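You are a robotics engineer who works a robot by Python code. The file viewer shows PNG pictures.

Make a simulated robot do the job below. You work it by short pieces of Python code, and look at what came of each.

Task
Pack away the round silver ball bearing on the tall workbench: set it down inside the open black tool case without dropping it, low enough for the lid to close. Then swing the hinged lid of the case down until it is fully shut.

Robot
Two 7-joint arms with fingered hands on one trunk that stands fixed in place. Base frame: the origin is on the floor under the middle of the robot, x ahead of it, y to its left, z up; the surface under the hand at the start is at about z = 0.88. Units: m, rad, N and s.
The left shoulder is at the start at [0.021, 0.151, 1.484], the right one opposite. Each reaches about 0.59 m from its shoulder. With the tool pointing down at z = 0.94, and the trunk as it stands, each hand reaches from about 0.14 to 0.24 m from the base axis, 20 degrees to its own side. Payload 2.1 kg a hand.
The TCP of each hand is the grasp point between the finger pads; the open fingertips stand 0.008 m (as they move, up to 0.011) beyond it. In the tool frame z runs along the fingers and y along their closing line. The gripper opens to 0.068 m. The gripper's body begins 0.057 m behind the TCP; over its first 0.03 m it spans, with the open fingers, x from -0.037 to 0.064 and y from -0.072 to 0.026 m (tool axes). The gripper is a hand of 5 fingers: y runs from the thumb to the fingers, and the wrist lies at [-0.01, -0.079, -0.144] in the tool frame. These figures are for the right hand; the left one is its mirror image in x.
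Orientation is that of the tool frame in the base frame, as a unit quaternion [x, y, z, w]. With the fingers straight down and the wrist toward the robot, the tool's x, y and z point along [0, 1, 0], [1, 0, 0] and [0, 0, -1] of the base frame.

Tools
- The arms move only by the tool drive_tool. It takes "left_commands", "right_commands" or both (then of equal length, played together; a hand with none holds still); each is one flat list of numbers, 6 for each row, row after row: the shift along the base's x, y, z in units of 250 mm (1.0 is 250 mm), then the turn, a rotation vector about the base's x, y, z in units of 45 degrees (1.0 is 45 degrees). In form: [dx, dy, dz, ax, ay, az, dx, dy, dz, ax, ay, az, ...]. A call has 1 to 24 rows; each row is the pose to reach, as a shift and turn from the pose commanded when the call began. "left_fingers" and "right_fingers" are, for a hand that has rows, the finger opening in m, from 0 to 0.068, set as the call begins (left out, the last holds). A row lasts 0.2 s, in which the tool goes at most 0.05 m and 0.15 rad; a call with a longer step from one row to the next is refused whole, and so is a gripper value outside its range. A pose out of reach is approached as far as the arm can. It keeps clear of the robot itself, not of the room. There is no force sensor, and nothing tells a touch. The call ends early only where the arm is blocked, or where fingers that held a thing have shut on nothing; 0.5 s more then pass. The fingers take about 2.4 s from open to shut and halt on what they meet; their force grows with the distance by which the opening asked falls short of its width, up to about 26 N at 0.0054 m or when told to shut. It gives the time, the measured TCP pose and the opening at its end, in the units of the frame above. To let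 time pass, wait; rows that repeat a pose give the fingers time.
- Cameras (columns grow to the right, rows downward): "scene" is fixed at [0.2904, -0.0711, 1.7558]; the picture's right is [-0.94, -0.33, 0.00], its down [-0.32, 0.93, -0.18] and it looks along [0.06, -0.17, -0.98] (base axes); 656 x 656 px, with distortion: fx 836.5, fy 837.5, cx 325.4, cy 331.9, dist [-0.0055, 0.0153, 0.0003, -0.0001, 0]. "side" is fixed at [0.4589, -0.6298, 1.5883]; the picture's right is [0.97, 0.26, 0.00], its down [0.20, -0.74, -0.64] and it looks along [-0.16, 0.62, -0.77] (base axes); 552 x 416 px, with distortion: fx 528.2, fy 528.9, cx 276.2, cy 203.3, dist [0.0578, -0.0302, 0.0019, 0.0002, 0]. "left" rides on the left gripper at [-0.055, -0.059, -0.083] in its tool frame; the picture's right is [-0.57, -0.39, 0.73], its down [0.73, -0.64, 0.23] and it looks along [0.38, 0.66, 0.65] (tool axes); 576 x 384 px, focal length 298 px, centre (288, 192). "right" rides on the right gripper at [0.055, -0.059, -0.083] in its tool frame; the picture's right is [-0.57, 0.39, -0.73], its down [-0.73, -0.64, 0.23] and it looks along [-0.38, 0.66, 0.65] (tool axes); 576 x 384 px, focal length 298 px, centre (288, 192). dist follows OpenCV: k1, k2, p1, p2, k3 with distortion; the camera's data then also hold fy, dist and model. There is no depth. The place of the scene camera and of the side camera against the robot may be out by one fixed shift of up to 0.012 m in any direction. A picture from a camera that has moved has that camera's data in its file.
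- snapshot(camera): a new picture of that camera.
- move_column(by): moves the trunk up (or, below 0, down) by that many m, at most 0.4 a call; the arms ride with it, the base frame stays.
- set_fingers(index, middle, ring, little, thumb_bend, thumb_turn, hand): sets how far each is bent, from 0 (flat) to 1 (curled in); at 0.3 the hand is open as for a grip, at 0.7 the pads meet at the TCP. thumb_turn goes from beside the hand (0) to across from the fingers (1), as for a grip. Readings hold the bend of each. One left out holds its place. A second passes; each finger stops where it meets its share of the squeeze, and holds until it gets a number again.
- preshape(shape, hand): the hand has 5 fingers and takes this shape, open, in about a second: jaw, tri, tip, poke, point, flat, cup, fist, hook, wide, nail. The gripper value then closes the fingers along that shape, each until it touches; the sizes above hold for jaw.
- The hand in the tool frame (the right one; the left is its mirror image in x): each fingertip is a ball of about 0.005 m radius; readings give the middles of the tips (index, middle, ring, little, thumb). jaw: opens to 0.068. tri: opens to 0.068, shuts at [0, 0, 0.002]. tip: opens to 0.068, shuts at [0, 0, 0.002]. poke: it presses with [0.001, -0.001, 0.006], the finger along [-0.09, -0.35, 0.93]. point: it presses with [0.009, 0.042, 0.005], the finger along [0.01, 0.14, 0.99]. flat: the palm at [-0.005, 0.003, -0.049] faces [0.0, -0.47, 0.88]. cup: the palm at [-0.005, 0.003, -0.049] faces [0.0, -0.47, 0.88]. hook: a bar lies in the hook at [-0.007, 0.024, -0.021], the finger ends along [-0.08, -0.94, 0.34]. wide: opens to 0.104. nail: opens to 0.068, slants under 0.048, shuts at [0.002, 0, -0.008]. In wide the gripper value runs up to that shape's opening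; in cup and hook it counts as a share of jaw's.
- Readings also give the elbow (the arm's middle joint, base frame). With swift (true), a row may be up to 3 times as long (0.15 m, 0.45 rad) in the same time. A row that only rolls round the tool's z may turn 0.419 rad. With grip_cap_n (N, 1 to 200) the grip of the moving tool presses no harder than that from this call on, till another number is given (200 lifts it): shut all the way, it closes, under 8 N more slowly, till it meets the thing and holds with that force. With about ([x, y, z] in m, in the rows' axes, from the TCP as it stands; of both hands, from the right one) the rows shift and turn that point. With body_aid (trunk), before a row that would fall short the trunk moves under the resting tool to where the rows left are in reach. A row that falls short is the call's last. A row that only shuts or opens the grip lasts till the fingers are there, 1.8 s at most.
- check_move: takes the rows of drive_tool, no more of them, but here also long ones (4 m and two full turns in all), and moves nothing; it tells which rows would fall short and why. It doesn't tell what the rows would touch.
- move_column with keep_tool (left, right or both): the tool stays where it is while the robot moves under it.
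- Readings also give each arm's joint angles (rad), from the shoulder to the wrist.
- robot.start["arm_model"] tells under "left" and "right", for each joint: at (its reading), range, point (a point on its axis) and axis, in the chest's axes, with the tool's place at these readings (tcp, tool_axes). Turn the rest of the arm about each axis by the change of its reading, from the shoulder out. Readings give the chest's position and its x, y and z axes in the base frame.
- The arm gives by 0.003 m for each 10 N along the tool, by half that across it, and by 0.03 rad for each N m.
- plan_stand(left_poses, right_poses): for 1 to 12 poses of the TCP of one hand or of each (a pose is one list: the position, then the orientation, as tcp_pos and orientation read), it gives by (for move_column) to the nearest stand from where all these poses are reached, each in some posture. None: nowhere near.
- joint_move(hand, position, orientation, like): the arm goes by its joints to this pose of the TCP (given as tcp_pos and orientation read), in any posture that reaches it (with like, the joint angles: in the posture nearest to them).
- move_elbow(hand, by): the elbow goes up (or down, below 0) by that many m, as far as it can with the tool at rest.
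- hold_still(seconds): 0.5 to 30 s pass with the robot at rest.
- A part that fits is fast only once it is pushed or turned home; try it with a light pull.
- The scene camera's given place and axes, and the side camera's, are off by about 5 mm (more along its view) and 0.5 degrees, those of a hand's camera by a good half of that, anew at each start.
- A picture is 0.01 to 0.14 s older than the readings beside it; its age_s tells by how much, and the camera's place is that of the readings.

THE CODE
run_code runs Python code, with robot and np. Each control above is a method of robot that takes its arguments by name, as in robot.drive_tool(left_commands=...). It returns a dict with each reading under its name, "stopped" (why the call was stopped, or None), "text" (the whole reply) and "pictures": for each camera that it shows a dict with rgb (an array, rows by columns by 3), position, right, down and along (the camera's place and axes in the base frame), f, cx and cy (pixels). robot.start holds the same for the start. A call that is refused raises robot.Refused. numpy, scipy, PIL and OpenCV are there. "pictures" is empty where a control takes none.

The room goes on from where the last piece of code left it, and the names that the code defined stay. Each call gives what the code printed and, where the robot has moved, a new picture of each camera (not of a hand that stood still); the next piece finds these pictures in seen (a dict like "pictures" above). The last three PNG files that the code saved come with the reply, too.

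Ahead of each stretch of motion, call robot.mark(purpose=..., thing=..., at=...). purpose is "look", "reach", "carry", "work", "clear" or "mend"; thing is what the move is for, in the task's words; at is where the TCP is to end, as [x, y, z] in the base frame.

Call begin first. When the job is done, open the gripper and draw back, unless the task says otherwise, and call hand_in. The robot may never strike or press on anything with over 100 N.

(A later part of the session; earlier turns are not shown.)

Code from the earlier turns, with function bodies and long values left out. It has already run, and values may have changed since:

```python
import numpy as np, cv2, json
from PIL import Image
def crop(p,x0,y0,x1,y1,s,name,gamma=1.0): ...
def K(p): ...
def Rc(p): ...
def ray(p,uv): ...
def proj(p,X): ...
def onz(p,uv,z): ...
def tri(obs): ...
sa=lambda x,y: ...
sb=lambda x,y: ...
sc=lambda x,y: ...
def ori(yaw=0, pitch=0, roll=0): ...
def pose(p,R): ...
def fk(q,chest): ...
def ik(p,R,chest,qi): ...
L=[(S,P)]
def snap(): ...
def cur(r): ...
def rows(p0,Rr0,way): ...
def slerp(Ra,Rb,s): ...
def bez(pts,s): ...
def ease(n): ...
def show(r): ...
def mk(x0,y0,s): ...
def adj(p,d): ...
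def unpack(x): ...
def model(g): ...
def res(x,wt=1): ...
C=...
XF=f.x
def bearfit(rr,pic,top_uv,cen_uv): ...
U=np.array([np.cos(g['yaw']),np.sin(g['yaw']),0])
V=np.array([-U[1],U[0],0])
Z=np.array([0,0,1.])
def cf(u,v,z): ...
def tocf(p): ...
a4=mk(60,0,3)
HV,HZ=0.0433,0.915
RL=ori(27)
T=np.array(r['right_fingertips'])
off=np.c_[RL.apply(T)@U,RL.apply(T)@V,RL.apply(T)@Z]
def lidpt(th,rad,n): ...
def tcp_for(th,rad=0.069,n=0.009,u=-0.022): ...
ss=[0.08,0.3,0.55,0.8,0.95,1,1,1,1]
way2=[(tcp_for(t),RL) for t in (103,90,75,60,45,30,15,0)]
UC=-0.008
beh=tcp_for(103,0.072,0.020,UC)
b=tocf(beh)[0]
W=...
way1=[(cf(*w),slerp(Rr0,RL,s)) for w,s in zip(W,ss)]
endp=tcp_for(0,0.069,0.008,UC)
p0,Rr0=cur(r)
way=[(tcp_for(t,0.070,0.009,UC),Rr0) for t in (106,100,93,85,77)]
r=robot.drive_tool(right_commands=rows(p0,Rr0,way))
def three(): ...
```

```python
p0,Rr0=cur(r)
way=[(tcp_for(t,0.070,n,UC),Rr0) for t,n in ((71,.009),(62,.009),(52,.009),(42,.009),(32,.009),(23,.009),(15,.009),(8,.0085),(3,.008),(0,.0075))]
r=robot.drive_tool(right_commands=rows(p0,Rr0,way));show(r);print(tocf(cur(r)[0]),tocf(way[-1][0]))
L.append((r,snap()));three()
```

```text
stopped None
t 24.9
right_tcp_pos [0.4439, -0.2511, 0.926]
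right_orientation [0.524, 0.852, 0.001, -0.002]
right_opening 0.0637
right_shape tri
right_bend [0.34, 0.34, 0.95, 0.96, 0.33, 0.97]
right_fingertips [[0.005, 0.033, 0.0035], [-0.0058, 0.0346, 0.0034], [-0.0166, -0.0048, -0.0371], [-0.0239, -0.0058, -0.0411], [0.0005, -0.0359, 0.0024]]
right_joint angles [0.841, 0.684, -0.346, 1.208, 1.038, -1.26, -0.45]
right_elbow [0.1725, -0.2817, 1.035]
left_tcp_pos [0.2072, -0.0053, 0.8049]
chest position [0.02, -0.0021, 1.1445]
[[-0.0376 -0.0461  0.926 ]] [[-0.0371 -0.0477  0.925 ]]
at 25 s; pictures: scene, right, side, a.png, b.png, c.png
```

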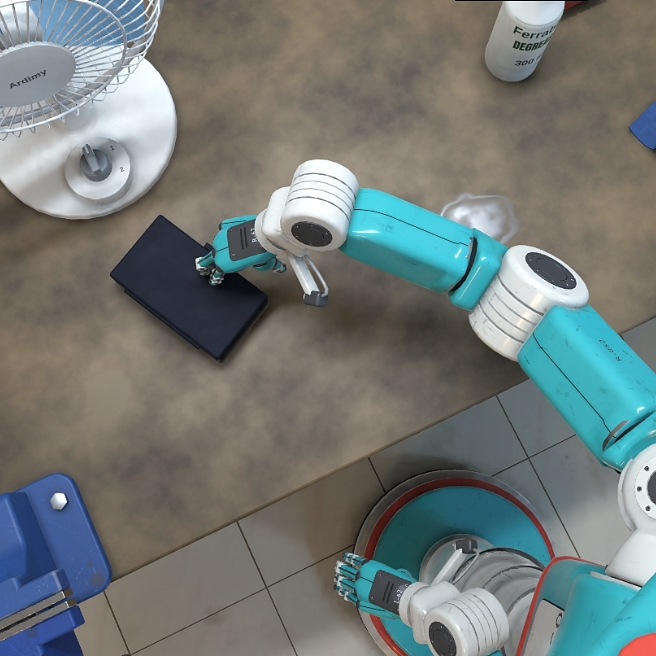

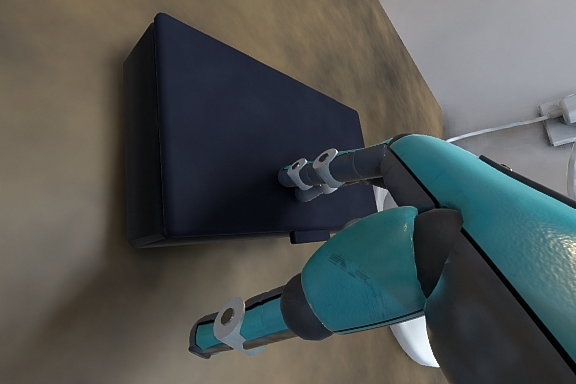

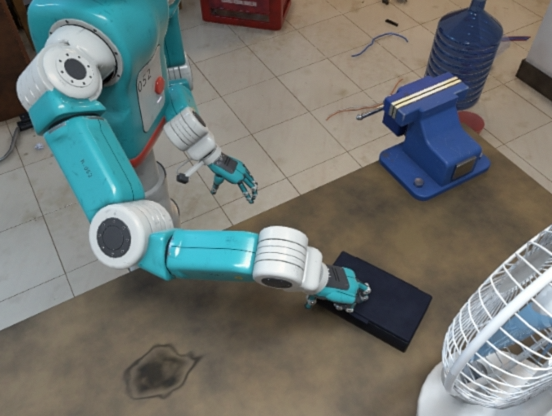

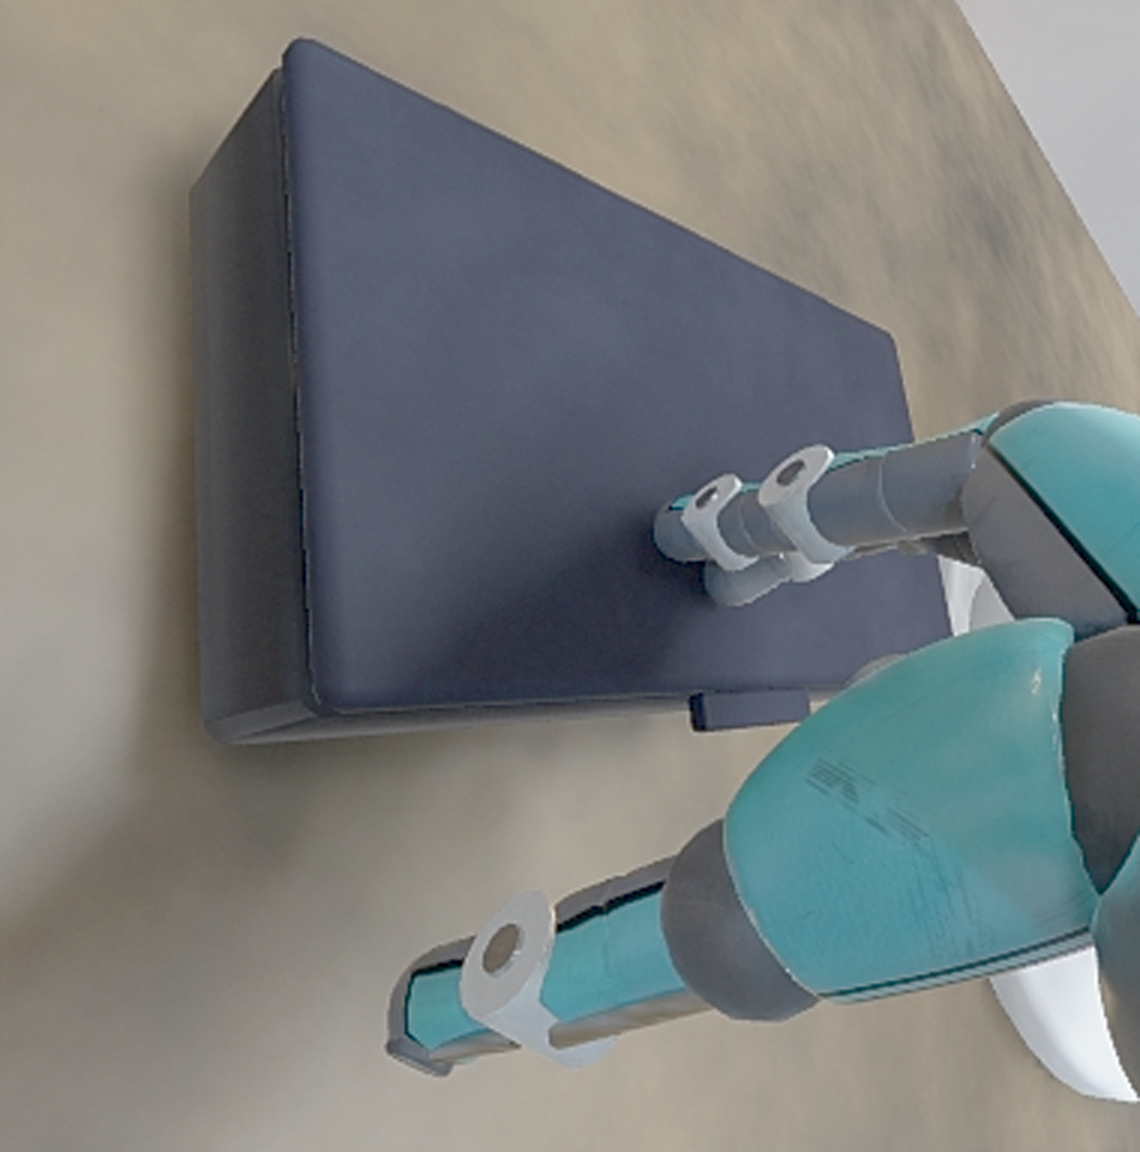

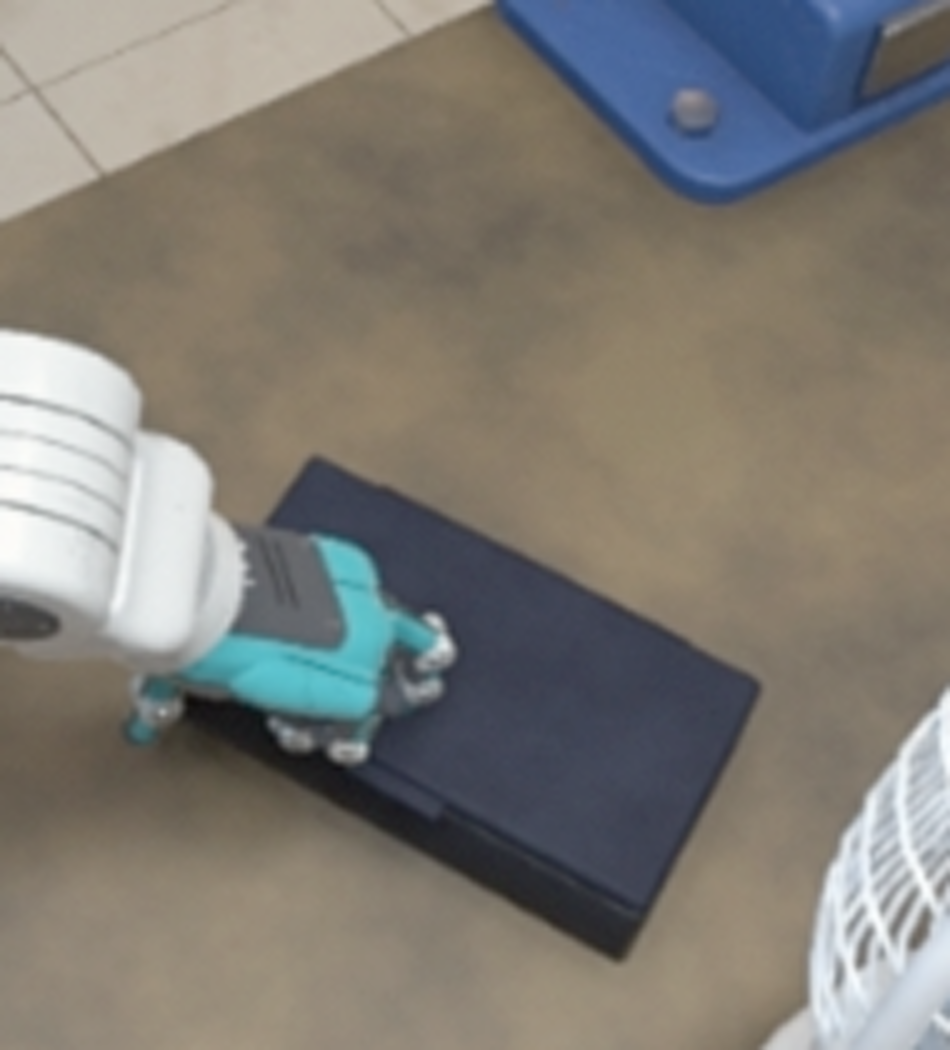

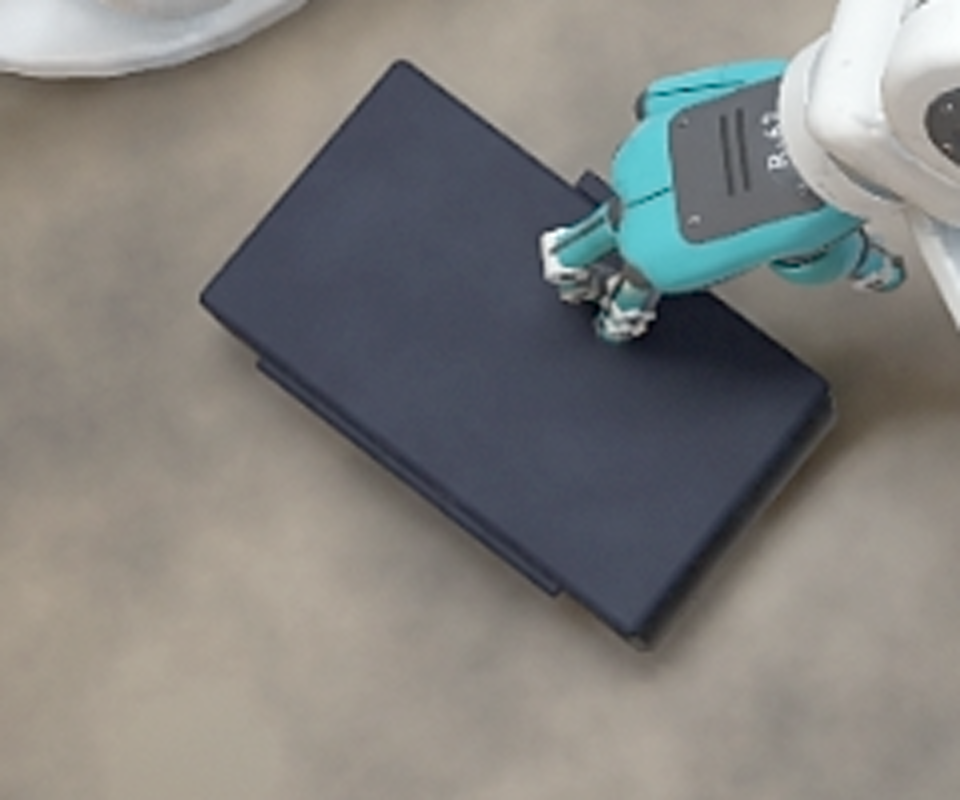

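```python
pic=L[-1][1]['right']
im=np.clip(pic['rgb'][0:260,110:200].astype(np.float32)*4,0,255).astype(np.uint8)
Image.fromarray(np.rot90(cv2.resize(im,None,fx=6,fy=6,interpolation=cv2.INTER_CUBIC)).copy()).save('a.png')
cc=adj(pic,XF[26:32])
gray=pic['rgb'].astype(float).sum(2)
for y in range(40,235,15):
    x=152+int(np.argmin(gray[y,152:168]));o,d=ray(cc,(x,y));oc=tocf(o)[0];dc=np.array([d@U,d@V,d[2]])
    print(y,x,oc+dc*(-0.0705-oc[0])/dc[0])
```

```text
40 153 [-0.0705  0.0364  0.9074]
55 154 [-0.0705  0.0295  0.9076]
70 155 [-0.0705  0.0228  0.9077]
85 156 [-0.0705  0.0163  0.9079]
100 156 [-0.0705  0.0103  0.9073]
115 157 [-0.0705  0.004   0.9075]
130 158 [-0.0705 -0.0021  0.9076]
145 159 [-0.0705 -0.008   0.9078]
160 159 [-0.0705 -0.0136  0.9072]
175 160 [-0.0705 -0.0193  0.9074]
190 161 [-0.0705 -0.0249  0.9075]
205 162 [-0.0705 -0.0304  0.9077]
220 162 [-0.0705 -0.0356  0.9071]
at 25 s; pictures: a.png
```

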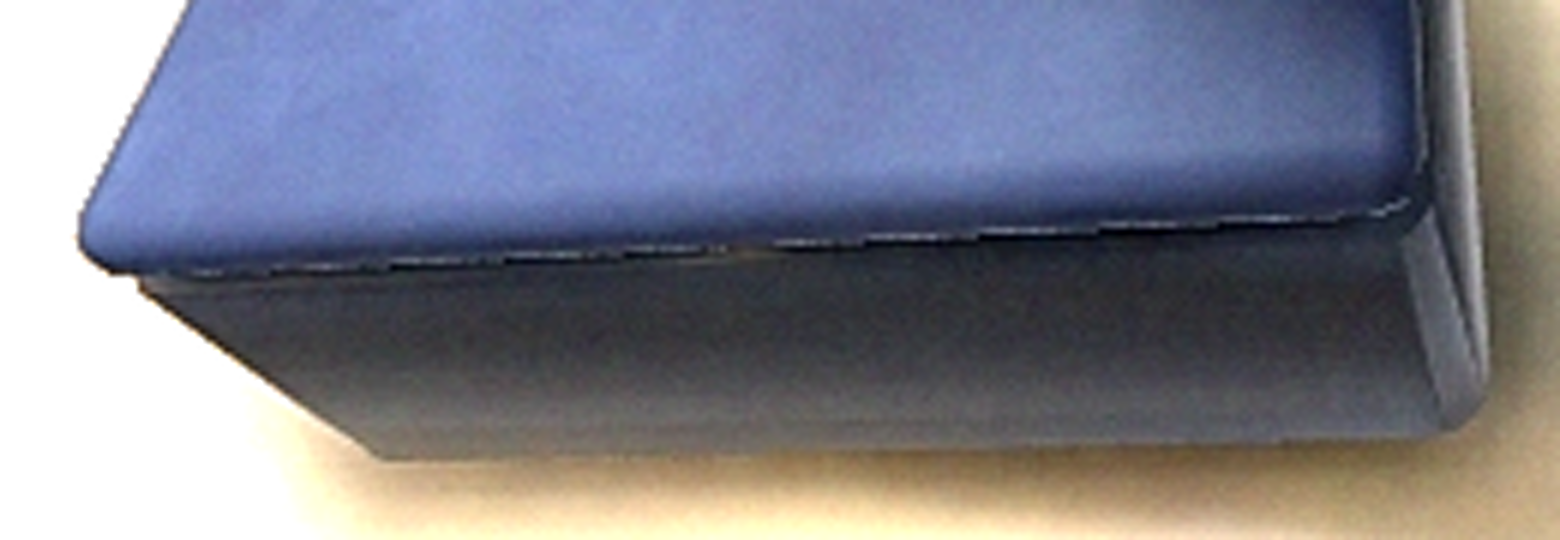

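```python
p0,Rr0=cur(r)
tgt=np.array([0.35,-0.26,1.0])
robot.mark(purpose="clear",thing="hinged lid of the tool case",at=[float(x) for x in tgt])
way=[(bez([p0,p0+[0,0,0.06],tgt],s),slerp(Rr0,ori(12),s*s)) for s in ease(6)]
cmd=rows(p0,Rr0,way);c=robot.check_move(right_commands=cmd);print(c['text'])
if 'every row is in reach' in c['text']:
    r=robot.drive_tool(right_commands=cmd,right_fingers=0.068);show(r)
L.append((r,snap()));three()
```

```text
every row is in reach
right fingertips at the last pose, as now bent (base frame): [[0.381, -0.248, 0.995], [0.385, -0.259, 0.996], [0.348, -0.278, 1.036], [0.348, -0.285, 1.04], [0.314, -0.268, 0.997]]
stopped None
t 26.4
right_tcp_pos [0.3482, -0.2596, 0.9998]
right_orientation [0.628, 0.778, 0.0, 0.002]
right_opening 0.0646
right_shape tri
right_bend [0.32, 0.31, 0.95, 0.96, 0.34, 0.97]
right_fingertips [[0.0047, 0.0358, 0.0028], [-0.0044, 0.0379, 0.0029], [-0.0166, -0.0048, -0.0371], [-0.0239, -0.0058, -0.0411], [-0.0001, -0.0405, 0.0009]]
right_joint angles [0.449, 1.059, -0.038, 2.0, 1.1, -1.456, 0.209]
right_elbow [0.0976, -0.3421, 1.0516]
left_tcp_pos [0.2069, -0.0052, 0.8049]
chest position [0.0186, -0.001, 1.1437]
at 26 s; pictures: scene, right, side, a.png, b.png, c.png
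```

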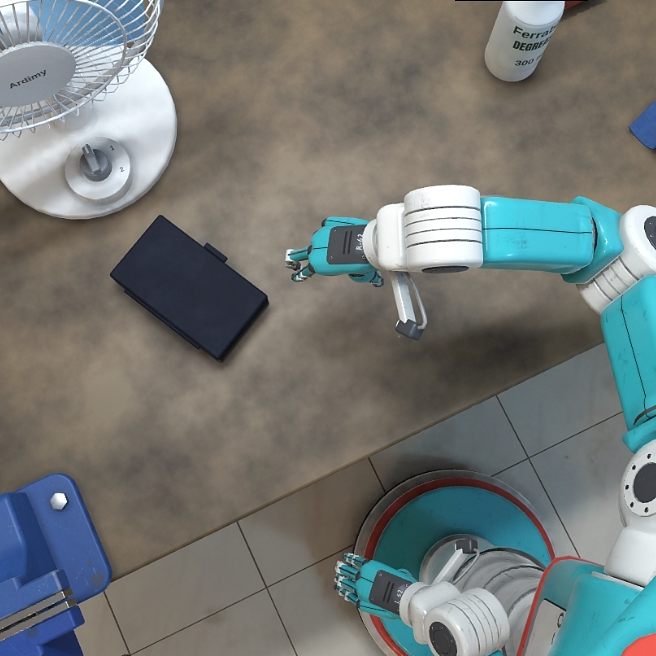

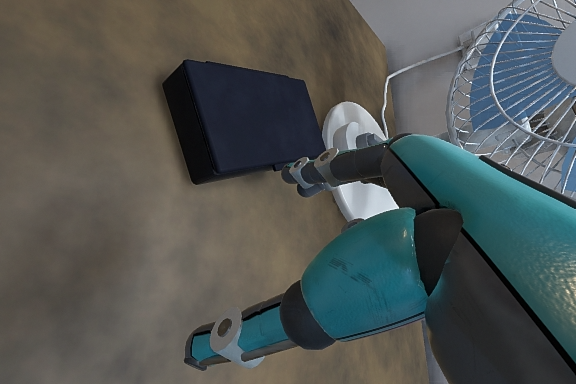

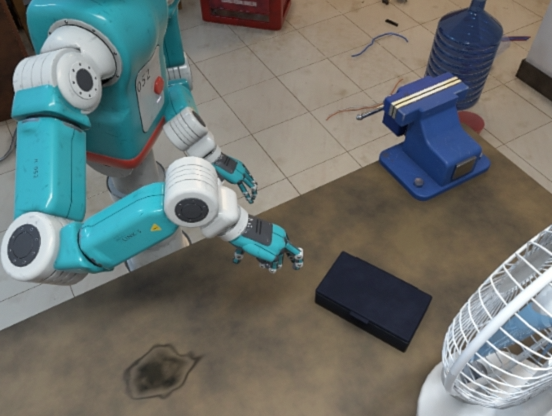

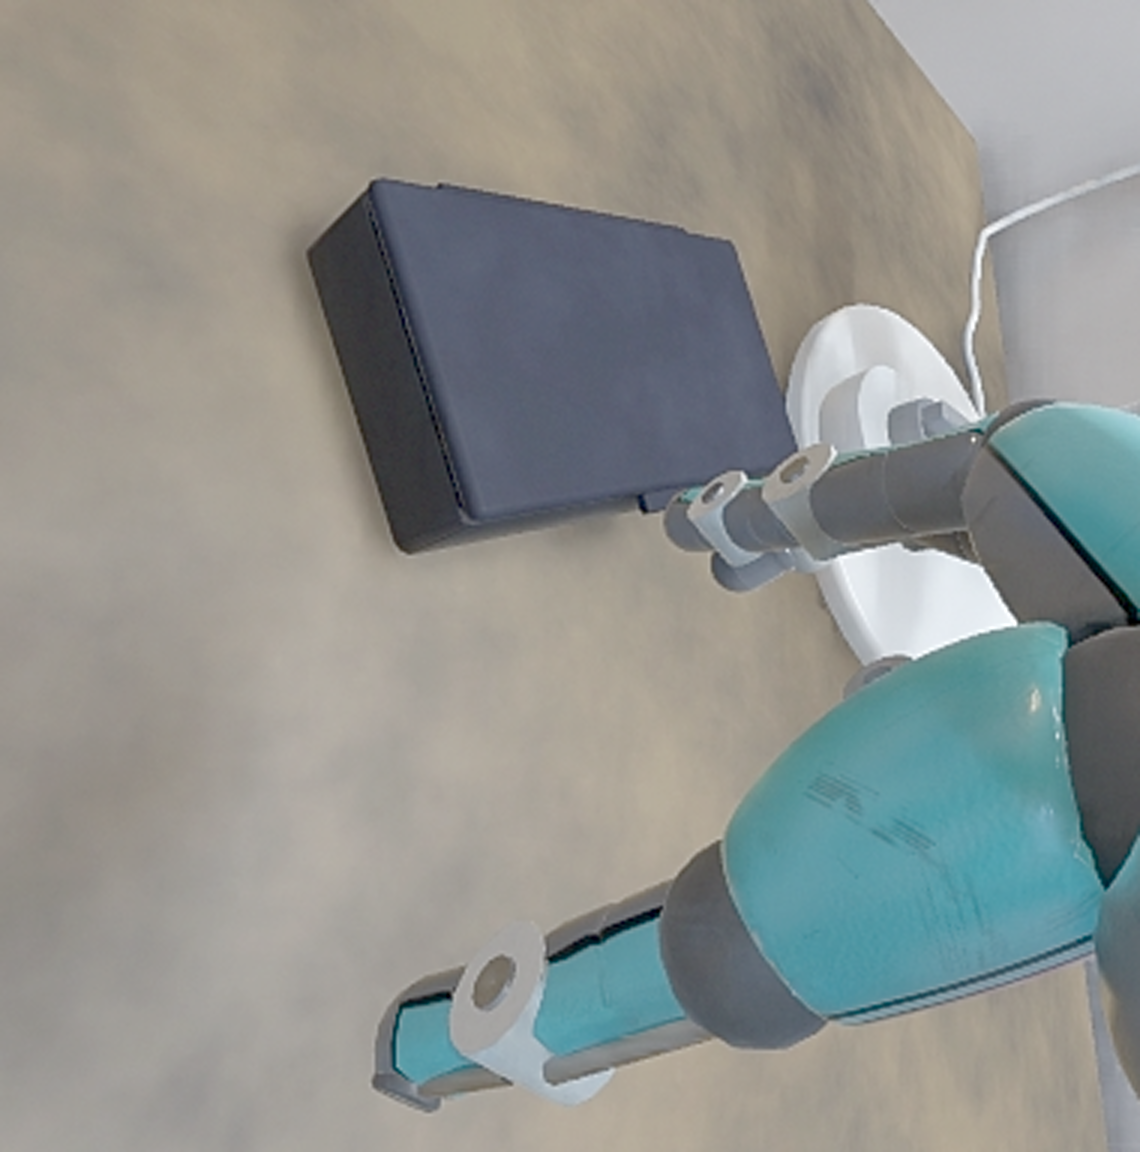

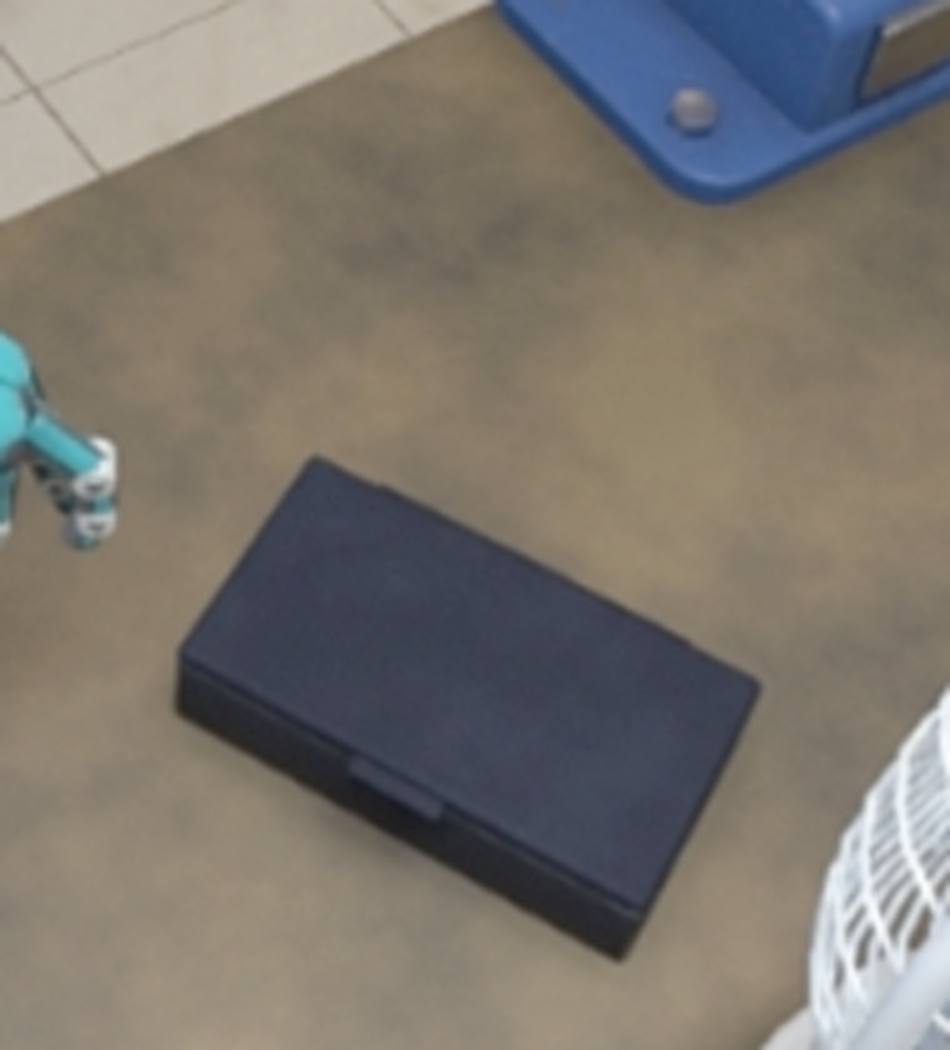

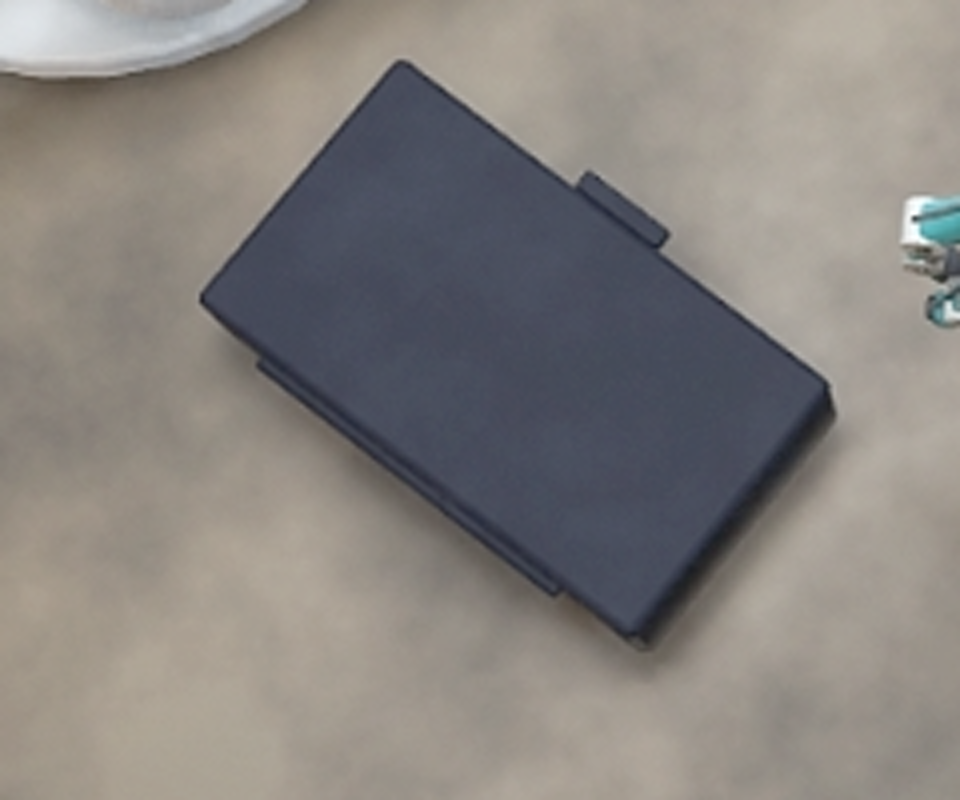

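Request:
hand_in()

```text
Handed in.
```

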